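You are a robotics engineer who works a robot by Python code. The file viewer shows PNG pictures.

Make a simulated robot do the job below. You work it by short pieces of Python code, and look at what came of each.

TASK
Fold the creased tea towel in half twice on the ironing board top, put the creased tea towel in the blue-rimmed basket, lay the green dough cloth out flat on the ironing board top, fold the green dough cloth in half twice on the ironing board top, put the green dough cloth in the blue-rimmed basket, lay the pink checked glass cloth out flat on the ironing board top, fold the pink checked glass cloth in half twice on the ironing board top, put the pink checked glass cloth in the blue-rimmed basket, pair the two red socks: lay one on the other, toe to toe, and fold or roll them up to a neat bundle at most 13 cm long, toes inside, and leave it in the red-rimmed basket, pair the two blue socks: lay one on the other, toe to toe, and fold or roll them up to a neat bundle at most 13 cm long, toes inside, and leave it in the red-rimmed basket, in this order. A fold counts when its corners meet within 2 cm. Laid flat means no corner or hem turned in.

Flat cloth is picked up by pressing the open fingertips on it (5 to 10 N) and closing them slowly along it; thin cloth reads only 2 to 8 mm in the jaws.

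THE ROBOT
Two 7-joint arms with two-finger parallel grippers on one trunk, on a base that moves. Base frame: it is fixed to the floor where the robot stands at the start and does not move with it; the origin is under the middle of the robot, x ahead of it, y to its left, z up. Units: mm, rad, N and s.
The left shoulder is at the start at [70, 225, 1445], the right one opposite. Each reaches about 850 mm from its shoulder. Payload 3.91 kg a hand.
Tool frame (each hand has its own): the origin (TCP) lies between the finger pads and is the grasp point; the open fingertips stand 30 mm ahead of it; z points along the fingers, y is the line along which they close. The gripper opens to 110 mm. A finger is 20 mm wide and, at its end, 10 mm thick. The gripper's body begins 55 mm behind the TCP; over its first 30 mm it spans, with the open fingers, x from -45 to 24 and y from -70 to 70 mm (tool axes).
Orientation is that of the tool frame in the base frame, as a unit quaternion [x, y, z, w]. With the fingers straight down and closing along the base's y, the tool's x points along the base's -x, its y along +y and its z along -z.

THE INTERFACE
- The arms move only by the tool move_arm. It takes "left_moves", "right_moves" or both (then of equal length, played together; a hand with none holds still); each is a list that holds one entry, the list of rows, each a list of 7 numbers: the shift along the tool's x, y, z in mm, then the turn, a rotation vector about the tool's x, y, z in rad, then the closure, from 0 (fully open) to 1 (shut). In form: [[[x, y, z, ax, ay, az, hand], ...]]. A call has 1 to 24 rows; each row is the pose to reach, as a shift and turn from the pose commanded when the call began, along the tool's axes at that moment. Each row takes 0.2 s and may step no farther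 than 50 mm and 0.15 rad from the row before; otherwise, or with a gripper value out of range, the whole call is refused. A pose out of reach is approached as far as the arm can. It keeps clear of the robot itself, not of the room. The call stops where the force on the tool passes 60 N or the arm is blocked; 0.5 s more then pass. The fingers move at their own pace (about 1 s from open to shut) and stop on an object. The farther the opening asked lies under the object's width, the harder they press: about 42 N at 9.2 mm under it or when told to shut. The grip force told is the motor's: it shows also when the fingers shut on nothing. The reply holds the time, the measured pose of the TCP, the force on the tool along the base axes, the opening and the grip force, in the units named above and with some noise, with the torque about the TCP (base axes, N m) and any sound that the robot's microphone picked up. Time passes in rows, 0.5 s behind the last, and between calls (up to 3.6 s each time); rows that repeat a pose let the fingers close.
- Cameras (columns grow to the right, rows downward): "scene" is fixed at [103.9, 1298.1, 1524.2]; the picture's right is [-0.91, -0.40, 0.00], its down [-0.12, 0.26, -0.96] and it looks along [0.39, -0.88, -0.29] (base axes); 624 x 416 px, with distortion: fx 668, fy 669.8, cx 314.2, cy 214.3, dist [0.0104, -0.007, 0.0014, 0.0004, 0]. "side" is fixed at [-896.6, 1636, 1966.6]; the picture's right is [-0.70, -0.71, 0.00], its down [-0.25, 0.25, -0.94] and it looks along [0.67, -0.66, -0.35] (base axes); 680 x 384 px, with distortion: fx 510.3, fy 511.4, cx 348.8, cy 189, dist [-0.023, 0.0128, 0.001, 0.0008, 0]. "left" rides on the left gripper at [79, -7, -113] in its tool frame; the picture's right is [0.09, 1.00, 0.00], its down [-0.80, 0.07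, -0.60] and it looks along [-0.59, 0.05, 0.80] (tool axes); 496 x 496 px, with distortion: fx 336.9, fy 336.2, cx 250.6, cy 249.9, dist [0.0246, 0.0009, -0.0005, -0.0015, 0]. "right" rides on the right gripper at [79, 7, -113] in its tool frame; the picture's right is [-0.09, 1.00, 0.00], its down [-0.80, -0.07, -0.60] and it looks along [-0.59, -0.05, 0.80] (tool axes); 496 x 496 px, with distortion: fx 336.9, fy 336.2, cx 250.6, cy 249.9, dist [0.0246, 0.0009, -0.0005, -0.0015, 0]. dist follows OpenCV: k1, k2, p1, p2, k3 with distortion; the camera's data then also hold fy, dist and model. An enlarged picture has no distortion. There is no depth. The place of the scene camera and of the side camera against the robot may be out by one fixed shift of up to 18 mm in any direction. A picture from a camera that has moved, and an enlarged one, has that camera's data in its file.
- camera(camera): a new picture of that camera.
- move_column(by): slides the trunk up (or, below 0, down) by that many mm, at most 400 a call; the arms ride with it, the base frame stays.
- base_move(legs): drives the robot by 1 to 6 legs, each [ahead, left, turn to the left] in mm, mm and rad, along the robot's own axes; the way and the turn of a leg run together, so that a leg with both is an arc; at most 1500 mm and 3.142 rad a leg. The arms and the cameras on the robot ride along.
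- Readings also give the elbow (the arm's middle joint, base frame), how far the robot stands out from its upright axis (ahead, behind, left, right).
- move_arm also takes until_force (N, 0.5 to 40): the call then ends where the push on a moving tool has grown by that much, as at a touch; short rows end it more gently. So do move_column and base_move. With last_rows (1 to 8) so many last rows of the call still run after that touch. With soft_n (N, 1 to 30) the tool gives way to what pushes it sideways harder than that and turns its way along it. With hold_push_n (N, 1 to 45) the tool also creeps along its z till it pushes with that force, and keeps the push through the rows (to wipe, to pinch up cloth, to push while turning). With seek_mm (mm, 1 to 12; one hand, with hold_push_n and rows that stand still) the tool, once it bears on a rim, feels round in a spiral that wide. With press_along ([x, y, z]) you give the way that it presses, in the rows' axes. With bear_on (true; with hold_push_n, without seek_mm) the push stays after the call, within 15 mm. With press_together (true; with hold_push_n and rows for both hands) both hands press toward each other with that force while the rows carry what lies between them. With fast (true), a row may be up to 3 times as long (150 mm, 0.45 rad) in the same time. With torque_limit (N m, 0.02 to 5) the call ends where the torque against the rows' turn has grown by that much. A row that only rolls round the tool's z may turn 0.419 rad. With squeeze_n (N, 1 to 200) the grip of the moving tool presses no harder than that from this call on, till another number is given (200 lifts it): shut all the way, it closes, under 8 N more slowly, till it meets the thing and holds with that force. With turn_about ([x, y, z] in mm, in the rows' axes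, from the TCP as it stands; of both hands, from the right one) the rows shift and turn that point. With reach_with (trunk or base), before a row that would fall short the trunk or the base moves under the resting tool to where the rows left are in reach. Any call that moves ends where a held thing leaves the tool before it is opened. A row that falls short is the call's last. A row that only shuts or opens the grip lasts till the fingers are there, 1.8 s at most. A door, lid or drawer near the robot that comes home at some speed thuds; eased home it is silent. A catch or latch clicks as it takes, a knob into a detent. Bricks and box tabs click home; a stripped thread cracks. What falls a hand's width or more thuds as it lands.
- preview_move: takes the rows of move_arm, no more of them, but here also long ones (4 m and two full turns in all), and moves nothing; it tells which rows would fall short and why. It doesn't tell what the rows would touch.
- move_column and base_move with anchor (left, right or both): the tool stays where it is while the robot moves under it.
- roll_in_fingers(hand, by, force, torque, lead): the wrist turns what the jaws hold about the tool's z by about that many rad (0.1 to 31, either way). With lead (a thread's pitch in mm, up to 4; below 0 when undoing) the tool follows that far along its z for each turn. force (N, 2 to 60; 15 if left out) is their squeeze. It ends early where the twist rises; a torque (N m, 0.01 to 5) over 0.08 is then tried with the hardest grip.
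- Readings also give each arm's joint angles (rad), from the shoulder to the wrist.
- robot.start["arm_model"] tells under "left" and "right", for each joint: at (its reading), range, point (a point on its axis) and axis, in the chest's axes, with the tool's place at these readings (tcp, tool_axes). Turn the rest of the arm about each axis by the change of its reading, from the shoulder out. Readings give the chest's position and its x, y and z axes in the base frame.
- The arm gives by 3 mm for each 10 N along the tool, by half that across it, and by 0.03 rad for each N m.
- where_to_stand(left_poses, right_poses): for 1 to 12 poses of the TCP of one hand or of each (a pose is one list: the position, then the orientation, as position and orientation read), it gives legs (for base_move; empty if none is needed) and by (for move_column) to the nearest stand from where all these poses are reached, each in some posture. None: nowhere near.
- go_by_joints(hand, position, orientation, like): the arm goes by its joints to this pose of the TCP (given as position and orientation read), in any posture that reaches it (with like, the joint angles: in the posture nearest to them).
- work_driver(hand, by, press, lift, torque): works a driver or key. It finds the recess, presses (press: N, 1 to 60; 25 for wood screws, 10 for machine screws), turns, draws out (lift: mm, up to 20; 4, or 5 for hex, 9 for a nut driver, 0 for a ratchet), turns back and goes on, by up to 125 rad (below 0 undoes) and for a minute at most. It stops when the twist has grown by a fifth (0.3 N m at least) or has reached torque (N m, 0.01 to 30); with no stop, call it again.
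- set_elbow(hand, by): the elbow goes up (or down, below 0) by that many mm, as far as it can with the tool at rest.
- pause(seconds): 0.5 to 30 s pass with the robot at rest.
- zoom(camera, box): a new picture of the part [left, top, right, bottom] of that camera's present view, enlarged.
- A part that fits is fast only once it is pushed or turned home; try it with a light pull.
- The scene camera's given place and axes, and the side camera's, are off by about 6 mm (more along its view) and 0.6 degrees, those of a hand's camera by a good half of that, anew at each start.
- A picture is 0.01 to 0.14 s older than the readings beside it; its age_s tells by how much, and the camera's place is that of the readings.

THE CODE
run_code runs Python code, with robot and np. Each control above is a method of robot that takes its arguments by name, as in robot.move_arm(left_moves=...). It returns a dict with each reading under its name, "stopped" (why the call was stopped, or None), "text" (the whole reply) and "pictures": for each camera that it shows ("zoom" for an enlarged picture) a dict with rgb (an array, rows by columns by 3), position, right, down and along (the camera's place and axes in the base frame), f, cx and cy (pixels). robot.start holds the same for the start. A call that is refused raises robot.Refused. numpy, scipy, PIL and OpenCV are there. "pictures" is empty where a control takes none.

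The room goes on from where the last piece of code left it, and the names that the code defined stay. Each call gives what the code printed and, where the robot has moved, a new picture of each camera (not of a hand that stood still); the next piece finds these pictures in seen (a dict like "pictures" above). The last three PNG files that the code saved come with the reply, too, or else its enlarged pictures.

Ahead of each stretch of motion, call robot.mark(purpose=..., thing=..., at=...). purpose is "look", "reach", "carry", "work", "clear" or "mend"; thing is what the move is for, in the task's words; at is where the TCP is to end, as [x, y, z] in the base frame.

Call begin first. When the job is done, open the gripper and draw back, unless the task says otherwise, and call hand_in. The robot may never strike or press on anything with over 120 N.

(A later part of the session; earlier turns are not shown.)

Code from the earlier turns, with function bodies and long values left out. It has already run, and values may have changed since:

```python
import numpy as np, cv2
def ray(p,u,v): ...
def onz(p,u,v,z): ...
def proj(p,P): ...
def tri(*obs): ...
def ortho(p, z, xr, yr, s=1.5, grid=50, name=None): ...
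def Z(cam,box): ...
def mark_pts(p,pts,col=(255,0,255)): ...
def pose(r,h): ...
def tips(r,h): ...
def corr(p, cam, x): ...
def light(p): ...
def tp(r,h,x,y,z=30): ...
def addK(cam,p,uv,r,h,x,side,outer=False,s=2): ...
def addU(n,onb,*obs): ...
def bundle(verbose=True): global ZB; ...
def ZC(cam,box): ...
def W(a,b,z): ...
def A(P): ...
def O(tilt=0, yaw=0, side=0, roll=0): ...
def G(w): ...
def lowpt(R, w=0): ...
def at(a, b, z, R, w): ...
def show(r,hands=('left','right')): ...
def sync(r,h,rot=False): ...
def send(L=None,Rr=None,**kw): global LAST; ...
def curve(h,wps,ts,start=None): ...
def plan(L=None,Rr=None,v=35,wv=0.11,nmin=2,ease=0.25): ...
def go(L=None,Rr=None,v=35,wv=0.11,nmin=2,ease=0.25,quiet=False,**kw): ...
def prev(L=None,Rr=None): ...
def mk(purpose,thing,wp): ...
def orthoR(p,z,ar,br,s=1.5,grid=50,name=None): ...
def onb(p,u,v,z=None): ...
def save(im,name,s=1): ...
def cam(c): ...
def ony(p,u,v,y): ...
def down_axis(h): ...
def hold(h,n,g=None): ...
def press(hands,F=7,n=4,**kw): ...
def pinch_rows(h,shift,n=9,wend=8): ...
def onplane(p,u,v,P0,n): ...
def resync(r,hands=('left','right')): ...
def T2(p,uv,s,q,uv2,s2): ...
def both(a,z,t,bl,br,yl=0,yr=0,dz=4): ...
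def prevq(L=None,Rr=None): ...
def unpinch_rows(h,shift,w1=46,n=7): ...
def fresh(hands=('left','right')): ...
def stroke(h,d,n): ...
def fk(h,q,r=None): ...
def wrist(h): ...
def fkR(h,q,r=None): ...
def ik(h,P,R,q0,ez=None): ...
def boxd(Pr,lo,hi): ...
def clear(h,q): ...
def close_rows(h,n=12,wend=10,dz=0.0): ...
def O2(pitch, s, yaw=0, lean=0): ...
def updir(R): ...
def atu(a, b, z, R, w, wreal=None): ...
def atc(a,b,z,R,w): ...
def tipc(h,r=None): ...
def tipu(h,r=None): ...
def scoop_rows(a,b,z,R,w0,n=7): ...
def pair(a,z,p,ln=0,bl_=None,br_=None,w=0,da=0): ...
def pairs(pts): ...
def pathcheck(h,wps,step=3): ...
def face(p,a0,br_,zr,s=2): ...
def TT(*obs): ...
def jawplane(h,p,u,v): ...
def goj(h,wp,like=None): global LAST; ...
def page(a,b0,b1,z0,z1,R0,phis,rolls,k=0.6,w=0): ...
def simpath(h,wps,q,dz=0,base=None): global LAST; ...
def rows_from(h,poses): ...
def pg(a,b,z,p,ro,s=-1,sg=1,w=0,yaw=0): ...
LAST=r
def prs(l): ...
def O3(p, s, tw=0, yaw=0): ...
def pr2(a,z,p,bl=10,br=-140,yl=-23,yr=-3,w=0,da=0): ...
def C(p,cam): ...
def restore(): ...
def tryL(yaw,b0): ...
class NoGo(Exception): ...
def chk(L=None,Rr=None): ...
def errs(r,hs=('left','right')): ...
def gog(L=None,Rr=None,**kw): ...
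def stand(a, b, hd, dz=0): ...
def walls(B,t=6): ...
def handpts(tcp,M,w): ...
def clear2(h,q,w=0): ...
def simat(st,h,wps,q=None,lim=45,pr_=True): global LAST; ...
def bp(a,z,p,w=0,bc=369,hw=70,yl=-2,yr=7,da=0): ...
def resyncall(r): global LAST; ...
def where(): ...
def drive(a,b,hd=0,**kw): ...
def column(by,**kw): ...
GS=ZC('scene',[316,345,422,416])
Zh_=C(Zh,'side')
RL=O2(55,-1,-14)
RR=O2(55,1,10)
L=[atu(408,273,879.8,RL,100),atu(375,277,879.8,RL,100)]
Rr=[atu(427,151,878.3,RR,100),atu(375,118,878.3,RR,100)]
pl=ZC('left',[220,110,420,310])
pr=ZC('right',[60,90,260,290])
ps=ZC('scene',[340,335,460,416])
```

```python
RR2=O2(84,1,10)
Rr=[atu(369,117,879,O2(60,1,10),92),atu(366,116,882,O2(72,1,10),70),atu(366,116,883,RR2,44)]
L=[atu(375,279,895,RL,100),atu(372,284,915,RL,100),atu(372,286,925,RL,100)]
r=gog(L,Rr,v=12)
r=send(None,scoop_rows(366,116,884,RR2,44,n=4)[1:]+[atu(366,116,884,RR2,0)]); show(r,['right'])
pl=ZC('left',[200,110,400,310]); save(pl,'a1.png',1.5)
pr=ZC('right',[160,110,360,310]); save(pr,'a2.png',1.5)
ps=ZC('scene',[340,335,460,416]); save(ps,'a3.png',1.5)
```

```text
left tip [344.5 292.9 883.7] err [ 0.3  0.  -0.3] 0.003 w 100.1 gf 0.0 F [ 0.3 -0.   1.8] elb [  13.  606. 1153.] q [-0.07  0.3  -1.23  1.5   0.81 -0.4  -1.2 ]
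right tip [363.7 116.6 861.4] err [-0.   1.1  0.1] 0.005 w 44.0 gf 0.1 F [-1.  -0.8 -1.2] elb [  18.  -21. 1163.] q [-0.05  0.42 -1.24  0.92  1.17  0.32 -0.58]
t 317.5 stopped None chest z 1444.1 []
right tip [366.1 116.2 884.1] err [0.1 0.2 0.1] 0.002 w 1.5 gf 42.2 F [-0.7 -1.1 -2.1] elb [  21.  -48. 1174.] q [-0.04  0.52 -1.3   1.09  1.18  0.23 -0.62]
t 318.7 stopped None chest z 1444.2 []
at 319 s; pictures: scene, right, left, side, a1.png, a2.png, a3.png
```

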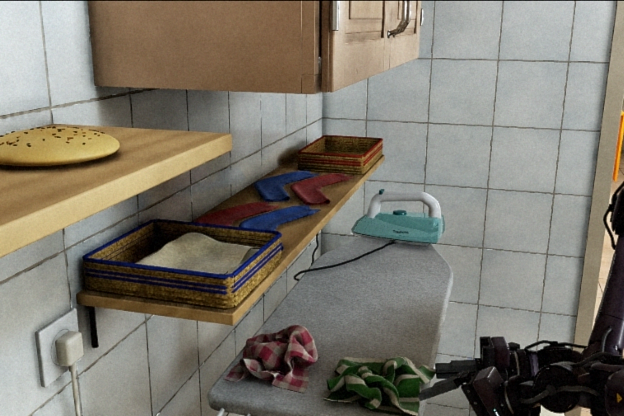

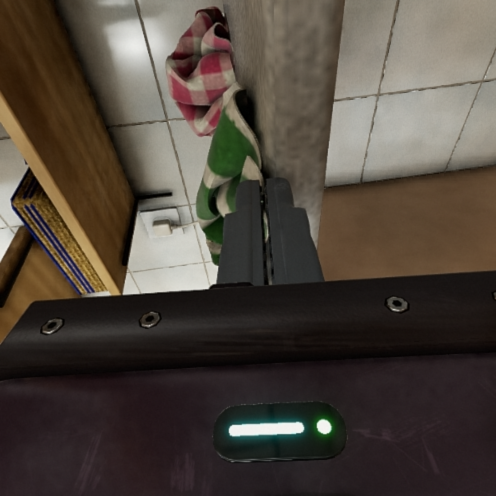

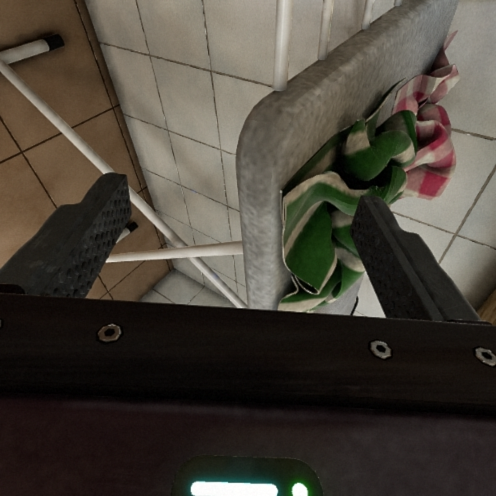

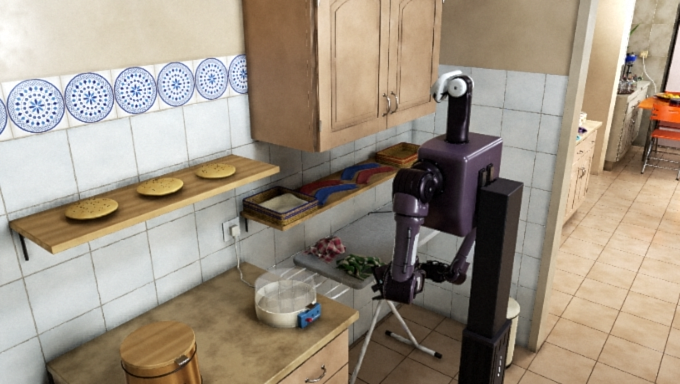

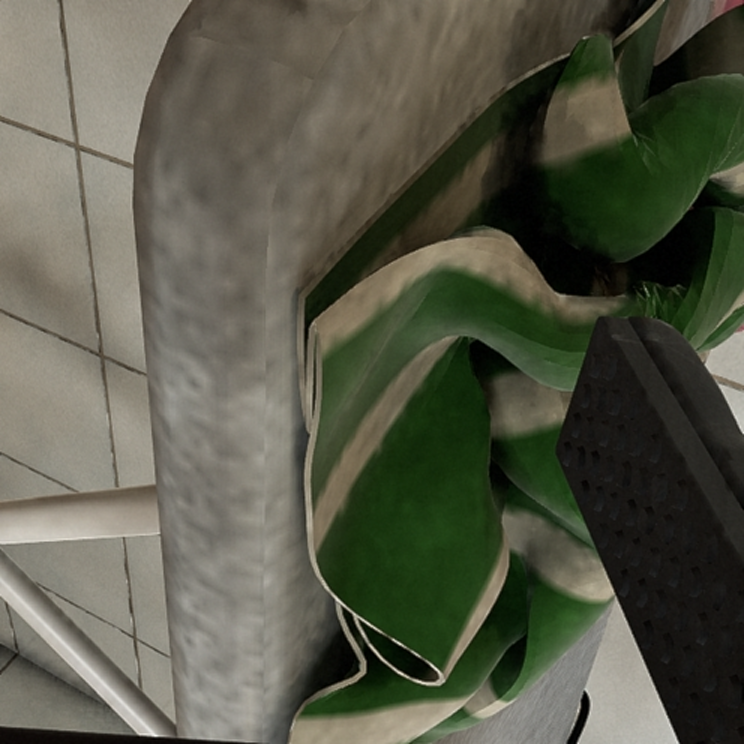

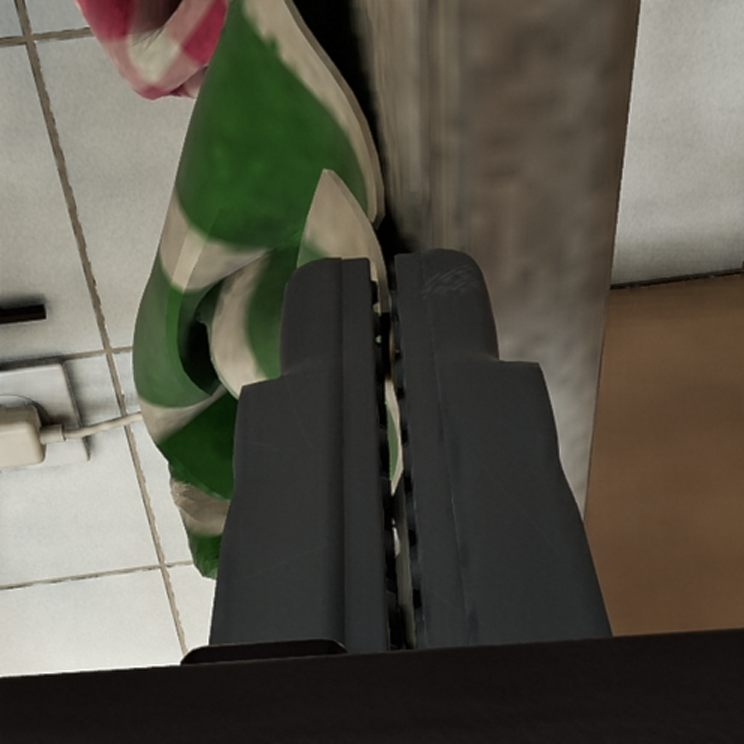

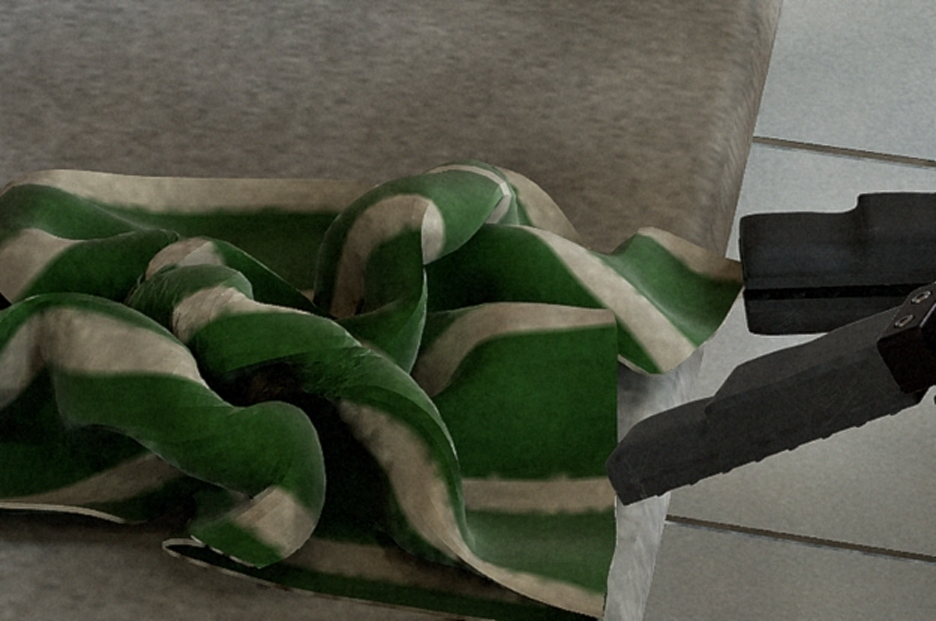

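```python
fresh()
L=[atu(405,294,905,RL,100),atu(422,293,884.5,RL,100),atu(422,277,883,RL,100),atu(422,277,878.8,RL,100)]
r=gog(L,None,v=12); print(tipu('left'))
Rr=[atc(352,90,890,RR2,0),atc(348,20,890,O2(84,1,8),0)]
r=gog(None,Rr,v=16)
pl=ZC('left',[200,110,400,310]); save(pl,'a1.png',1.5)
ps=ZC('scene',[325,320,470,416]); save(ps,'a3.png',1.8)
```

```text
left tip [394.2 283.7 839.6] err [-0.  -0.2  1.7] 0.005 w 100.3 gf 0.7 F [-1.   0.9  4.2] elb [  45.  569. 1146.] q [ 0.04  0.18 -1.17  1.21  0.68 -0.31 -1.08]
t 320.8 stopped None chest z 1444.3 []
[422.  276.9 880.8]
right tip [347.8  20.1 890.9] err [-0.1  0.1  1. ] 0.004 w 1.5 gf 41.7 F [-1.7  0.8 -0.9] elb [   5.  -89. 1200.] q [-0.12  0.68 -1.23  1.1   1.21  0.28 -0.48]
t 322.9 stopped None chest z 1444.2 []
at 323 s; pictures: scene, right, left, side, a1.png, a3.png
```

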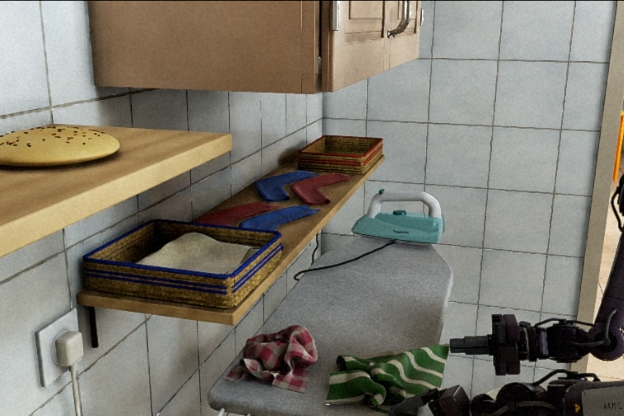

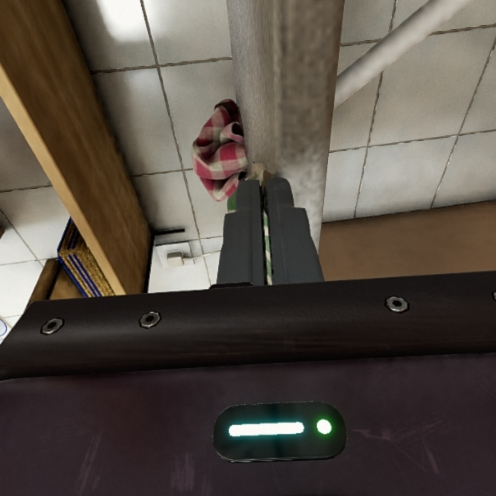

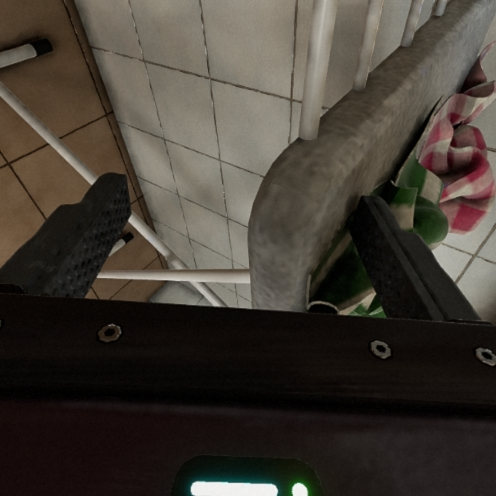

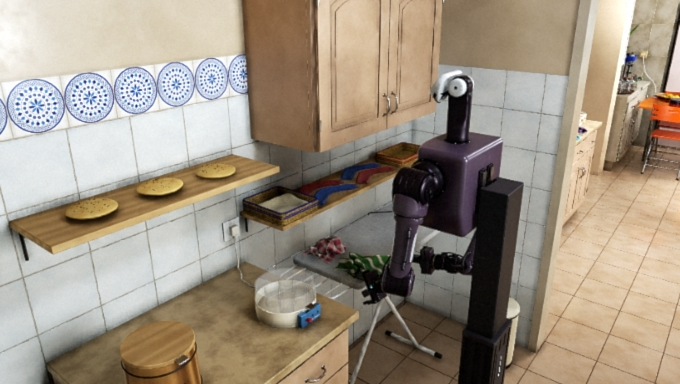

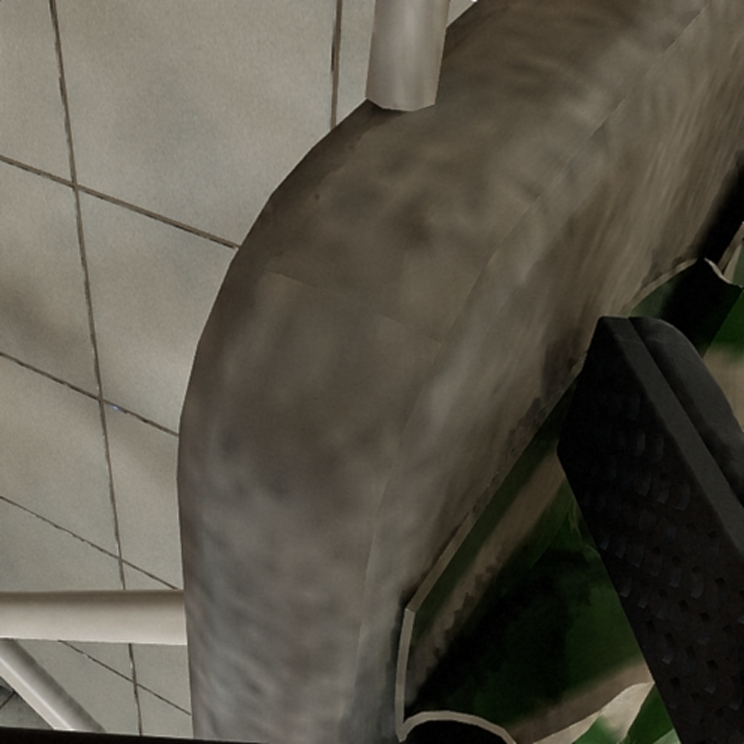

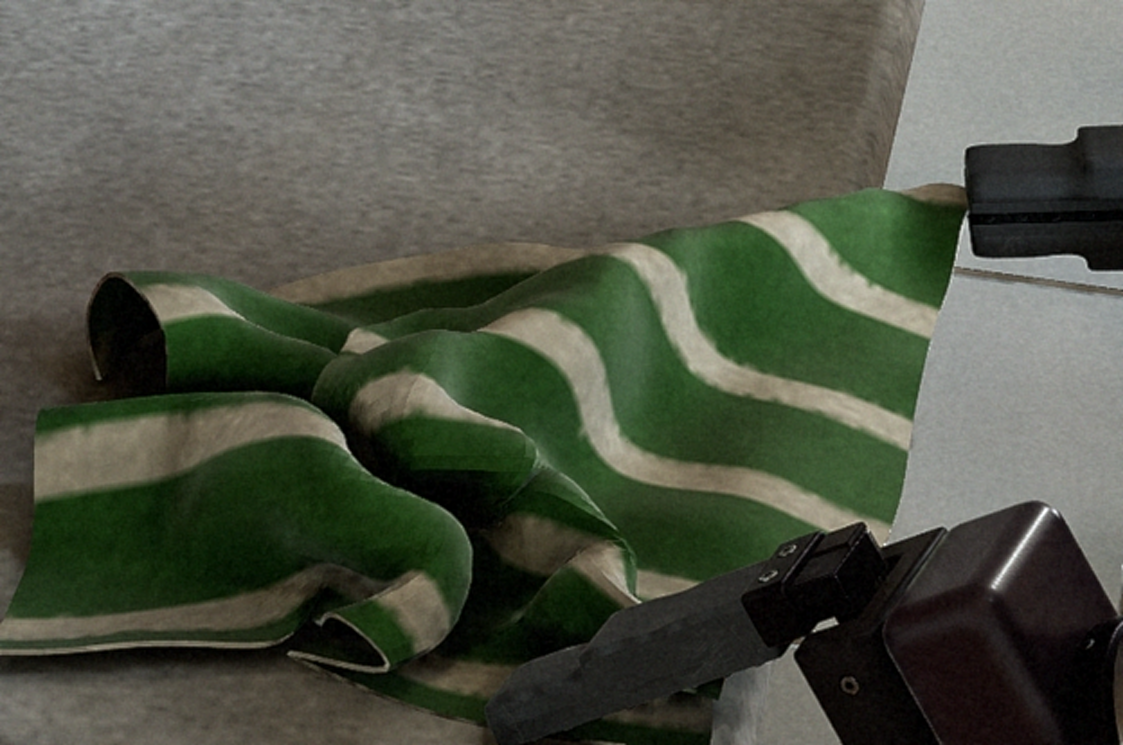

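```python
L=[atu(410,277,878.8,RL,100),atu(380,280,878.8,RL,100)]
Rr=[atc(342,12,889,O2(84,1,8),0),atc(335,-5,887,O2(85,1,8),0)]
chk(L,Rr); r=go(L,Rr,v=9); print(tipu('left'))
pl=ZC('left',[200,110,400,310]); save(pl,'a1.png',1.5)
ps=ZC('scene',[325,320,470,416]); save(ps,'a3.png',1.8)
```

```text
left tip [352.7 286.8 839.3] err [ 0.4 -0.1  1.3] 0.008 w 100.5 gf 2.1 F [ 3.1 -0.2  6.3] elb [  22.  580. 1147.] q [-0.04  0.21 -1.21  1.27  0.76 -0.29 -1.1 ]
right tip [334.6  -4.8 887.3] err [-0.3  0.1  0.3] 0.005 w 1.5 gf 41.7 F [-1.1 -0.5 -0.9] elb [-1.000e+00 -8.500e+01  1.198e+03] q [-0.14  0.66 -1.19  1.    1.25  0.35 -0.39]
t 324.5 stopped None chest z 1444.2 []
[380.4 280.1 880.6]
at 325 s; pictures: scene, right, left, side, a1.png, a3.png
```

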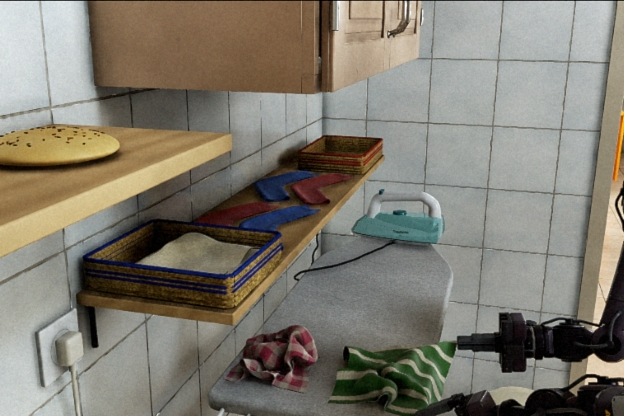

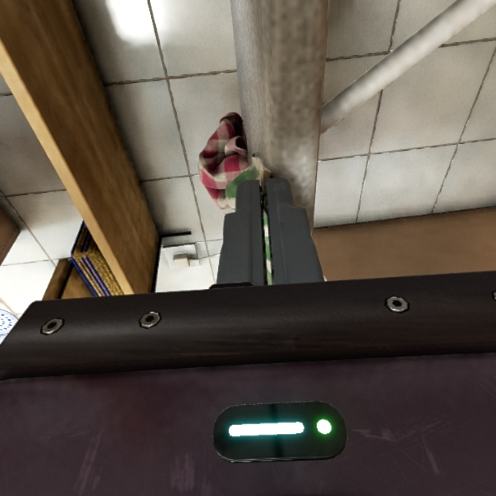

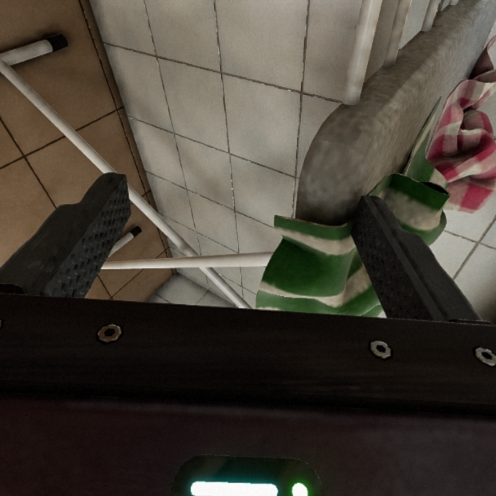

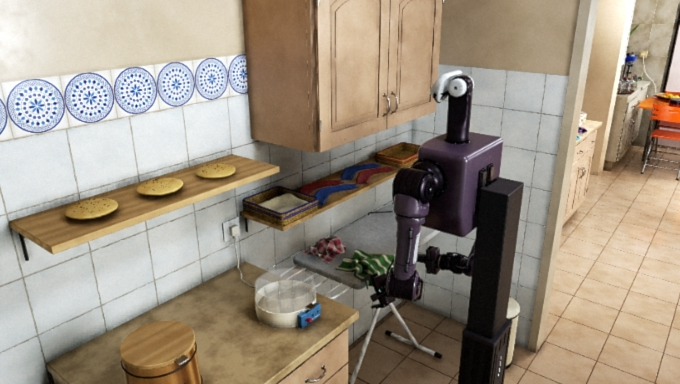

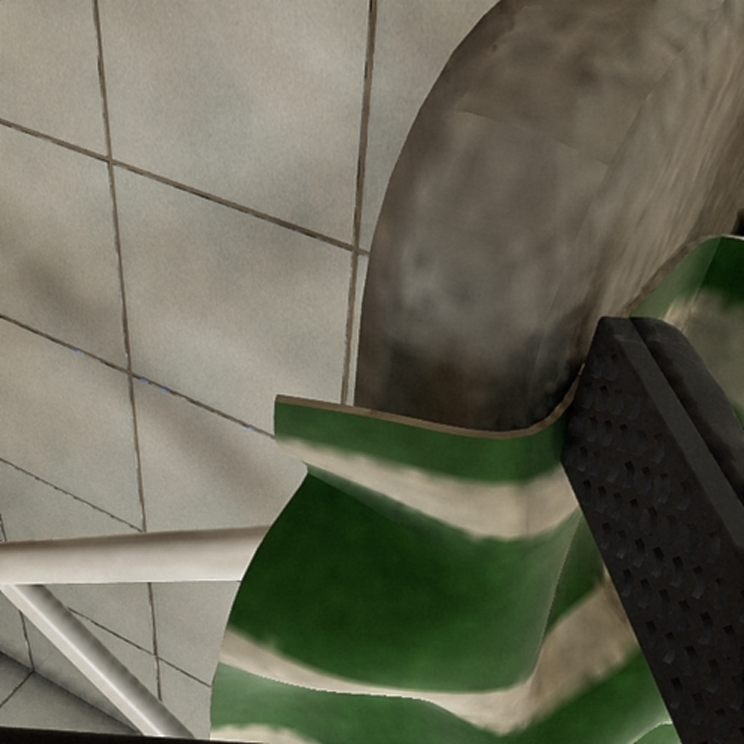

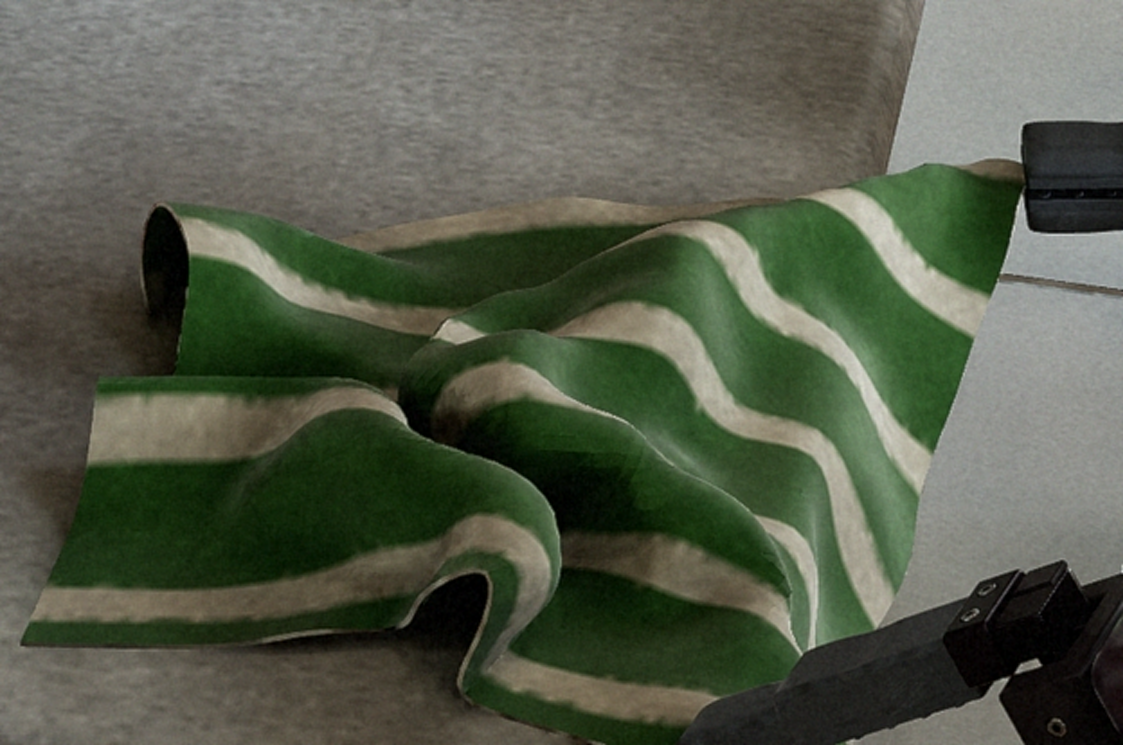

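```python
def onbp(p,u,v,b): return A(onplane(p,u,v,W(0,b,0),W(0,1,0))).round(1)
def onap(p,u,v,a): return A(onplane(p,u,v,W(a,0,0),W(1,0,0))).round(1)
for b_ in(280,272,265):
    print([onbp(pl,u/1.5,v/1.5,b_) for u,v in((277,398),(400,418),(510,433),(560,415),(590,345))])
```

```text
[array([360.2, 280. , 851.9]), array([365.3, 280. , 866.6]), array([370.1, 280. , 879.1]), array([376.2, 280. , 882.8]), array([390.4, 280. , 880.7])]
[array([367.6, 272. , 847.3]), array([373. , 272. , 863.2]), array([378.2, 272. , 876.5]), array([384.8, 272. , 880.5]), array([400. , 272. , 878.2])]
[array([374.1, 265. , 843.3]), array([379.8, 265. , 860.1]), array([385.3, 265. , 874.3]), array([392.3, 265. , 878.5]), array([408.5, 265. , 876.1])]
at 325 s; pictures: none, as the robot has not moved
```

```python
L=[atu(388,280,878.8,RL,100),atu(396,280,878.8,RL,100)]
Rr=[atc(343,0,886,O2(85,1,8),0),atc(350,4,885,O2(85,1,8),0)]
r=go(L,Rr,v=9,quiet=True)
RL2=O2(85,-1,-14); RR2=O2(85,1,8)
L=[atu(392,279,892,O2(58,-1,-14),96),atu(374,274,900,O2(72,-1,-14),76),atc(366,270,876,RL2,56)]
Rr=[atc(348,4,880,RR2,30),atc(350,4,875,RR2,56),atc(367,5,876,RR2,56)]
mk('reach','green dough cloth',L[-1])
r=gog(L,Rr,v=12)
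pl=ZC('left',[130,100,330,300]); save(pl,'a1.png',1.5)
pr=ZC('right',[160,100,360,300]); save(pr,'a2.png',1.5)
ps=ZC('scene',[340,320,480,416]); save(ps,'a3.png',1.5)
```

```text
left tip [365.6 270.3 876.3] err [-0.4  0.2  0.4] 0.004 w 56.1 gf 0.0 F [ 0.2 -0.2  1.2] elb [  27.  494. 1147.] q [-0.02 -0.07 -1.21  0.69  1.09  0.39 -0.88]
right tip [367.    4.7 877.1] err [-0.  -0.4  1.1] 0.008 w 55.7 gf 0.1 F [-1.1  0.7 -1.5] elb [  15.  -69. 1186.] q [-0.08  0.6  -1.17  0.92  1.18  0.36 -0.4 ]
t 328.2 stopped None chest z 1444.4 []
at 328 s; pictures: scene, right, left, side, a1.png, a2.png, a3.png
```

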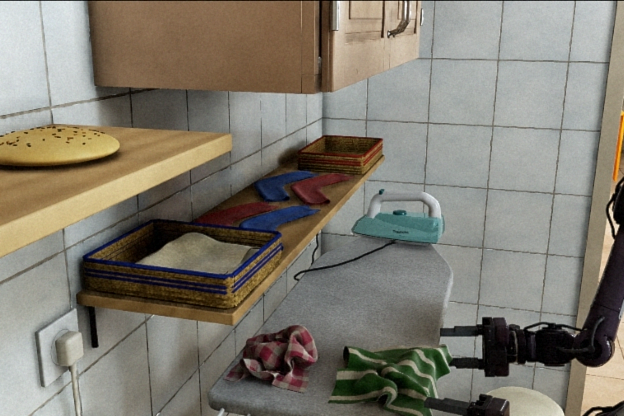

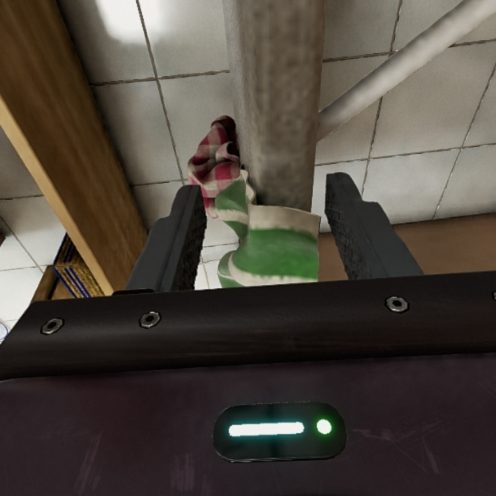

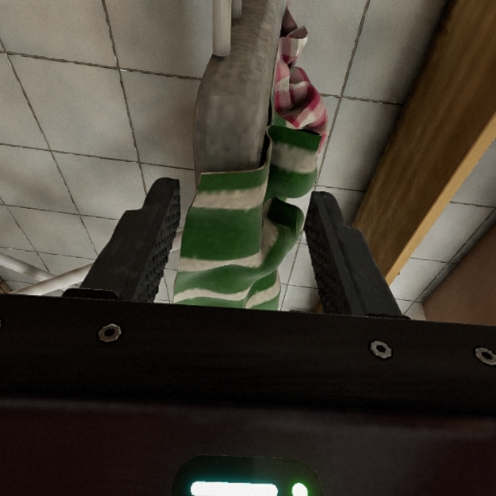

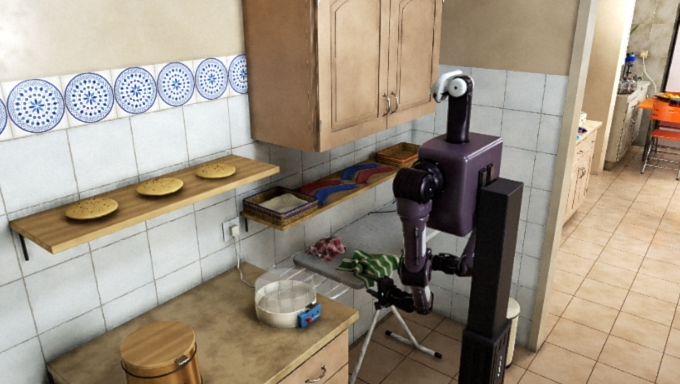

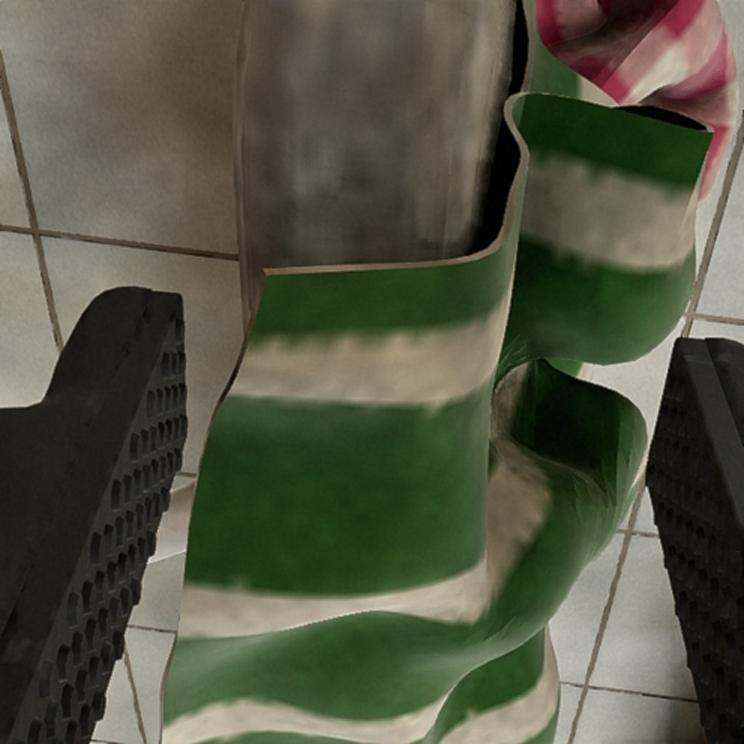

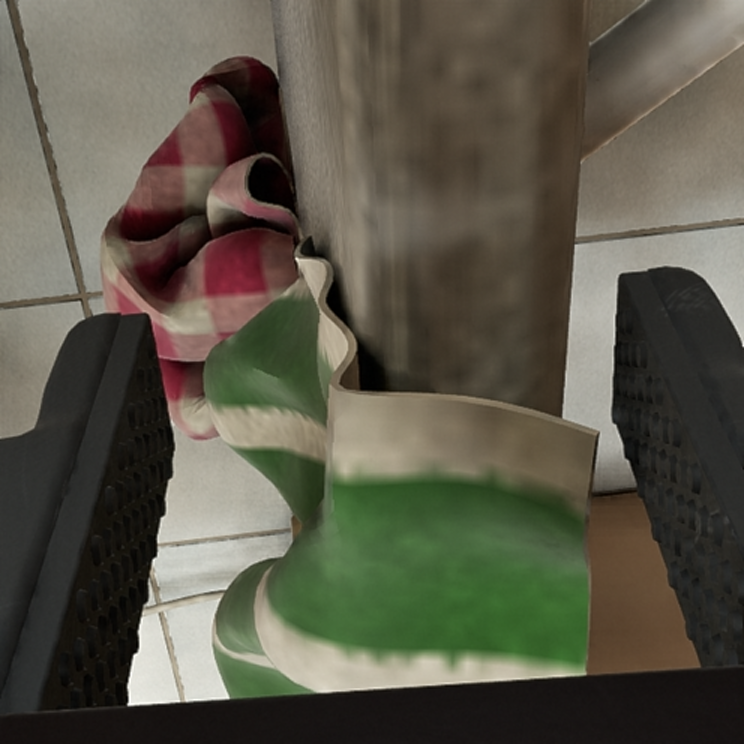

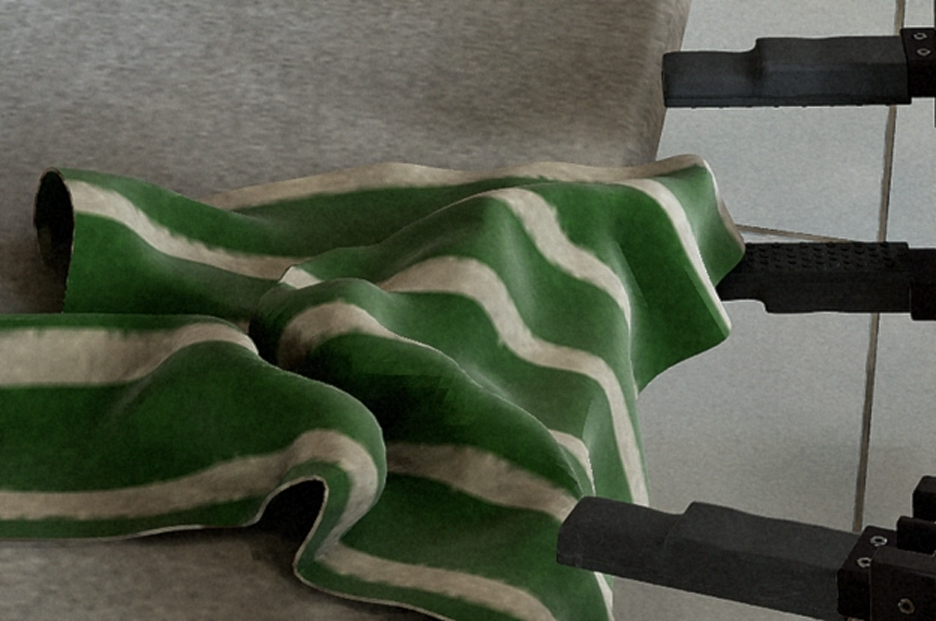

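```python
print('R corner',TT((ps,745/1.5,240/1.5),(pr,598/1.5,432/1.5)),'bend',TT((ps,700/1.5,157/1.5),(pr,340/1.5,392/1.5)))
for b_ in(286,280,274,268):
    print([onbp(pl,u/1.5,v/1.5,b_) for u,v in((265,272),(400,266),(480,256),(510,220))])
pd=ZC('side',[340,250,420,310]); save(pd,'a1.png',1.5)
```

```text
R corner (array([341.7,  -1.6, 855.8]), [1.2, 1.2]) bend (array([3.570e+02, 1.000e-01, 8.833e+02]), [1.0, 1.0])
[array([365.4, 286. , 858.3]), array([369.6, 286. , 873.2]), array([373.3, 286. , 882.1]), array([381.1, 286. , 885. ])]
[array([372.9, 280. , 856.5]), array([377.4, 280. , 872.4]), array([381.4, 280. , 881.9]), array([389.6, 280. , 885. ])]
[array([380.4, 274. , 854.7]), array([385.1, 274. , 871.6]), array([389.4, 274. , 881.7]), array([398.1, 274. , 885. ])]
[array([387.9, 268. , 852.9]), array([392.9, 268. , 870.8]), array([397.4, 268. , 881.5]), array([406.7, 268. , 885. ])]
at 328 s; pictures: a1.png
```

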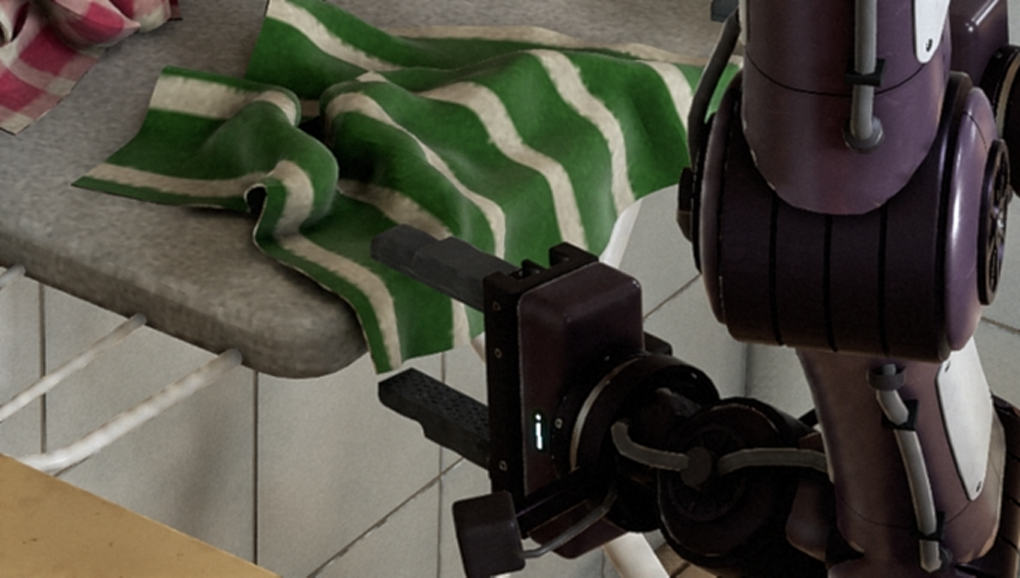

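```python
pd=ZC('side',[358,272,390,296]); save(pd,'a1.png',1.5)
P,R=pose(LAST,'left')
pts=[P+R.apply([x,y,30]) for x in(-10,10) for y in(-28,28)]
print([A(x).round(1) for x in pts]); save(mark_pts(pd,np.array(pts)),'a1.png',1.5)
```

```text
[array([360.7, 261.1, 848.4]), array([365.7, 260. , 904.2]), array([365.5, 280.5, 848.4]), array([370.5, 279.4, 904.1])]
at 328 s; pictures: a1.png
```

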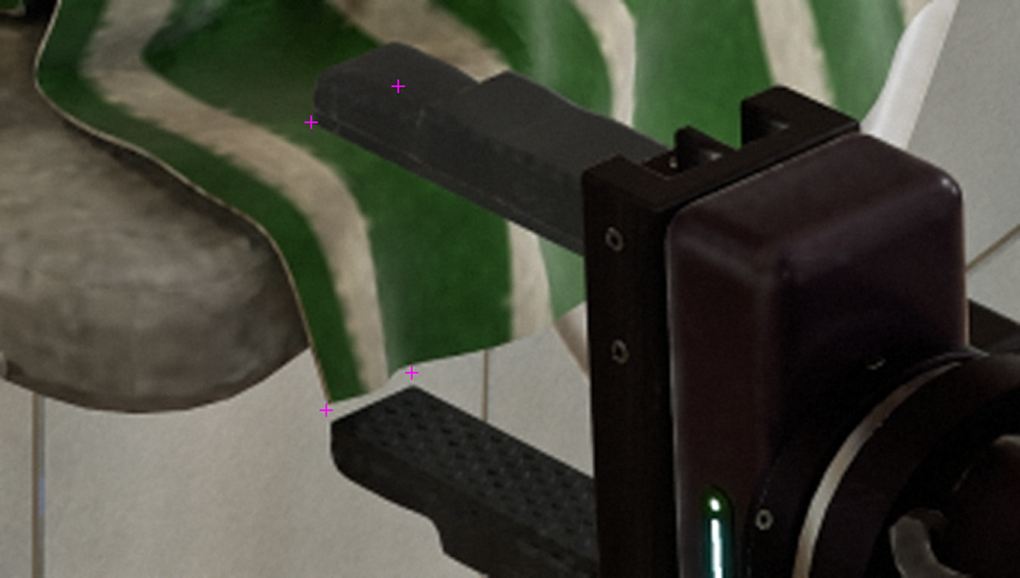

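```python
du,dv=-4,-11
print(TT((pd,(331+du)/1.5,(402+dv)/1.5),(pl,265/1.5,272/1.5)))
print(TT((pd,(388+du)/1.5,(384+dv)/1.5),(pl,220/1.5,398/1.5)))
print(TT((pd,(512+du)/1.5,(340+dv)/1.5),(pl,186/1.5,583/1.5)))
print(TT((pd,(275+du)/1.5,(243+dv)/1.5),(pl,480/1.5,256/1.5)))
```

```text
(array([358. , 291.5, 860.3]), [0.4, 0.4])
(array([359.7, 271. , 853.4]), [0.0, 0.0])
(array([356.5, 237.3, 847. ]), [0.3, 0.3])
(array([375.6, 283.9, 882.2]), [0.3, 0.3])
at 328 s; pictures: none, as the robot has not moved
```

```python
def lowpad(a,b,z,R,w): return (W(a,b,z)-R.apply([0,0,30])+updir(R)*(w/2),R,G(w))
RL2=O2(86,-1,-10); RR2=O2(86,1,8)
L=[lowpad(366,278,845,RL2,56),lowpad(367,279,853,RL2,56),lowpad(361,281,864,RL2,48),lowpad(357,282,875,RL2,40),lowpad(356,282,884,RL2,30)]
Rr=[lowpad(359,6,848,RR2,56),lowpad(358,5,855,RR2,56),lowpad(351,4,866,RR2,48),lowpad(346,3,877,RR2,40),lowpad(344,3,886,RR2,30)]
r=gog(L,Rr,v=9)
pl=ZC('left',[130,100,330,300]); save(pl,'a1.png',1.5)
pr=ZC('right',[160,100,360,300]); save(pr,'a2.png',1.5)
ps=ZC('scene',[370,320,480,416]); save(ps,'a3.png',1.5)
```

```text
Traceback (most recent call last):
  File "code139", line 5, in <module>
    r=gog(L,Rr,v=9)
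  File "code113", line 7, in gog
    chk(L,Rr); r=go(L,Rr,**kw); hs=[h for h,w in(('left',L),('right',Rr)) if w]
    ~~~^^^^^^
  File "code113", line 4, in chk
    if ok!='ok': raise NoGo(ok)
                 ^^^^^^^^^^^^^^
NoGo: left hand row 1, 2 (row 1: the arm would meet the robot's body; short by 4.0 mm and 0.052 rad
at 328 s; pictures: scene, side
```

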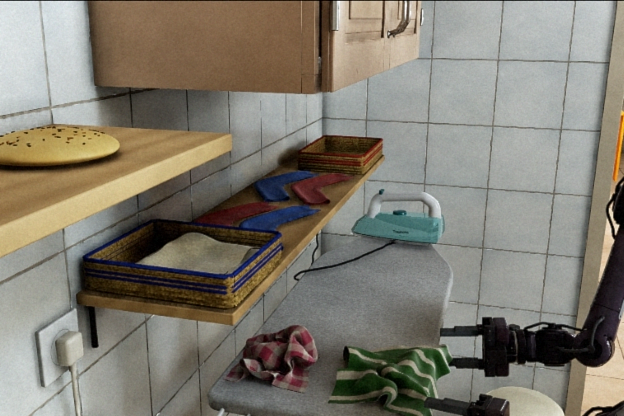

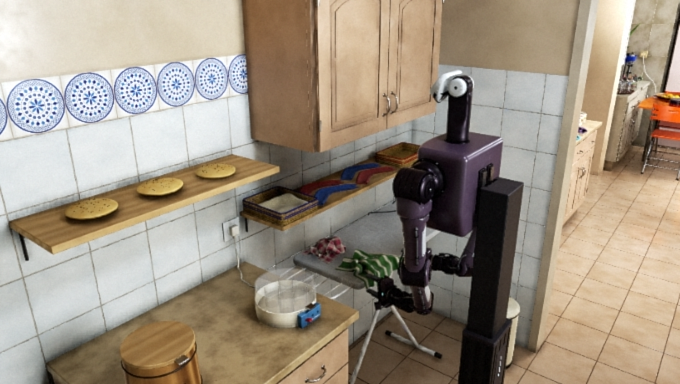

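```python
RL2=O2(85,-1,-15)
L=[lowpad(365.5,278,846,RL2,56),lowpad(366.5,279,853,RL2,56),lowpad(361,281,864,RL2,48),lowpad(357,282,875,RL2,40),lowpad(356,282,884,RL2,30)]
r=gog(L,Rr,v=9)
pl=ZC('left',[130,100,330,300]); save(pl,'a1.png',1.5)
pr=ZC('right',[160,100,360,300]); save(pr,'a2.png',1.5)
ps=ZC('scene',[370,320,480,416]); save(ps,'a3.png',1.5)
```

```text
left tip [356.6 281.7 899.4] err [-0.7 -0.1  0.3] 0.005 w 30.1 gf 0.1 F [-1.1 -0.   1.4] elb [  19.  540. 1144.] q [-0.04  0.08 -1.28  0.95  1.1   0.29 -0.95]
right tip [345.3   2.5 901.7] err [ 0.2 -0.7  0.6] 0.003 w 29.7 gf 0.0 F [-0.2 -1.1 -2.5] elb [ 1.000e+00 -9.200e+01  1.202e+03] q [-0.14  0.69 -1.19  1.08  1.24  0.33 -0.44]
t 329.8 stopped None chest z 1444.4 []
at 330 s; pictures: scene, right, left, side, a1.png, a2.png, a3.png
```

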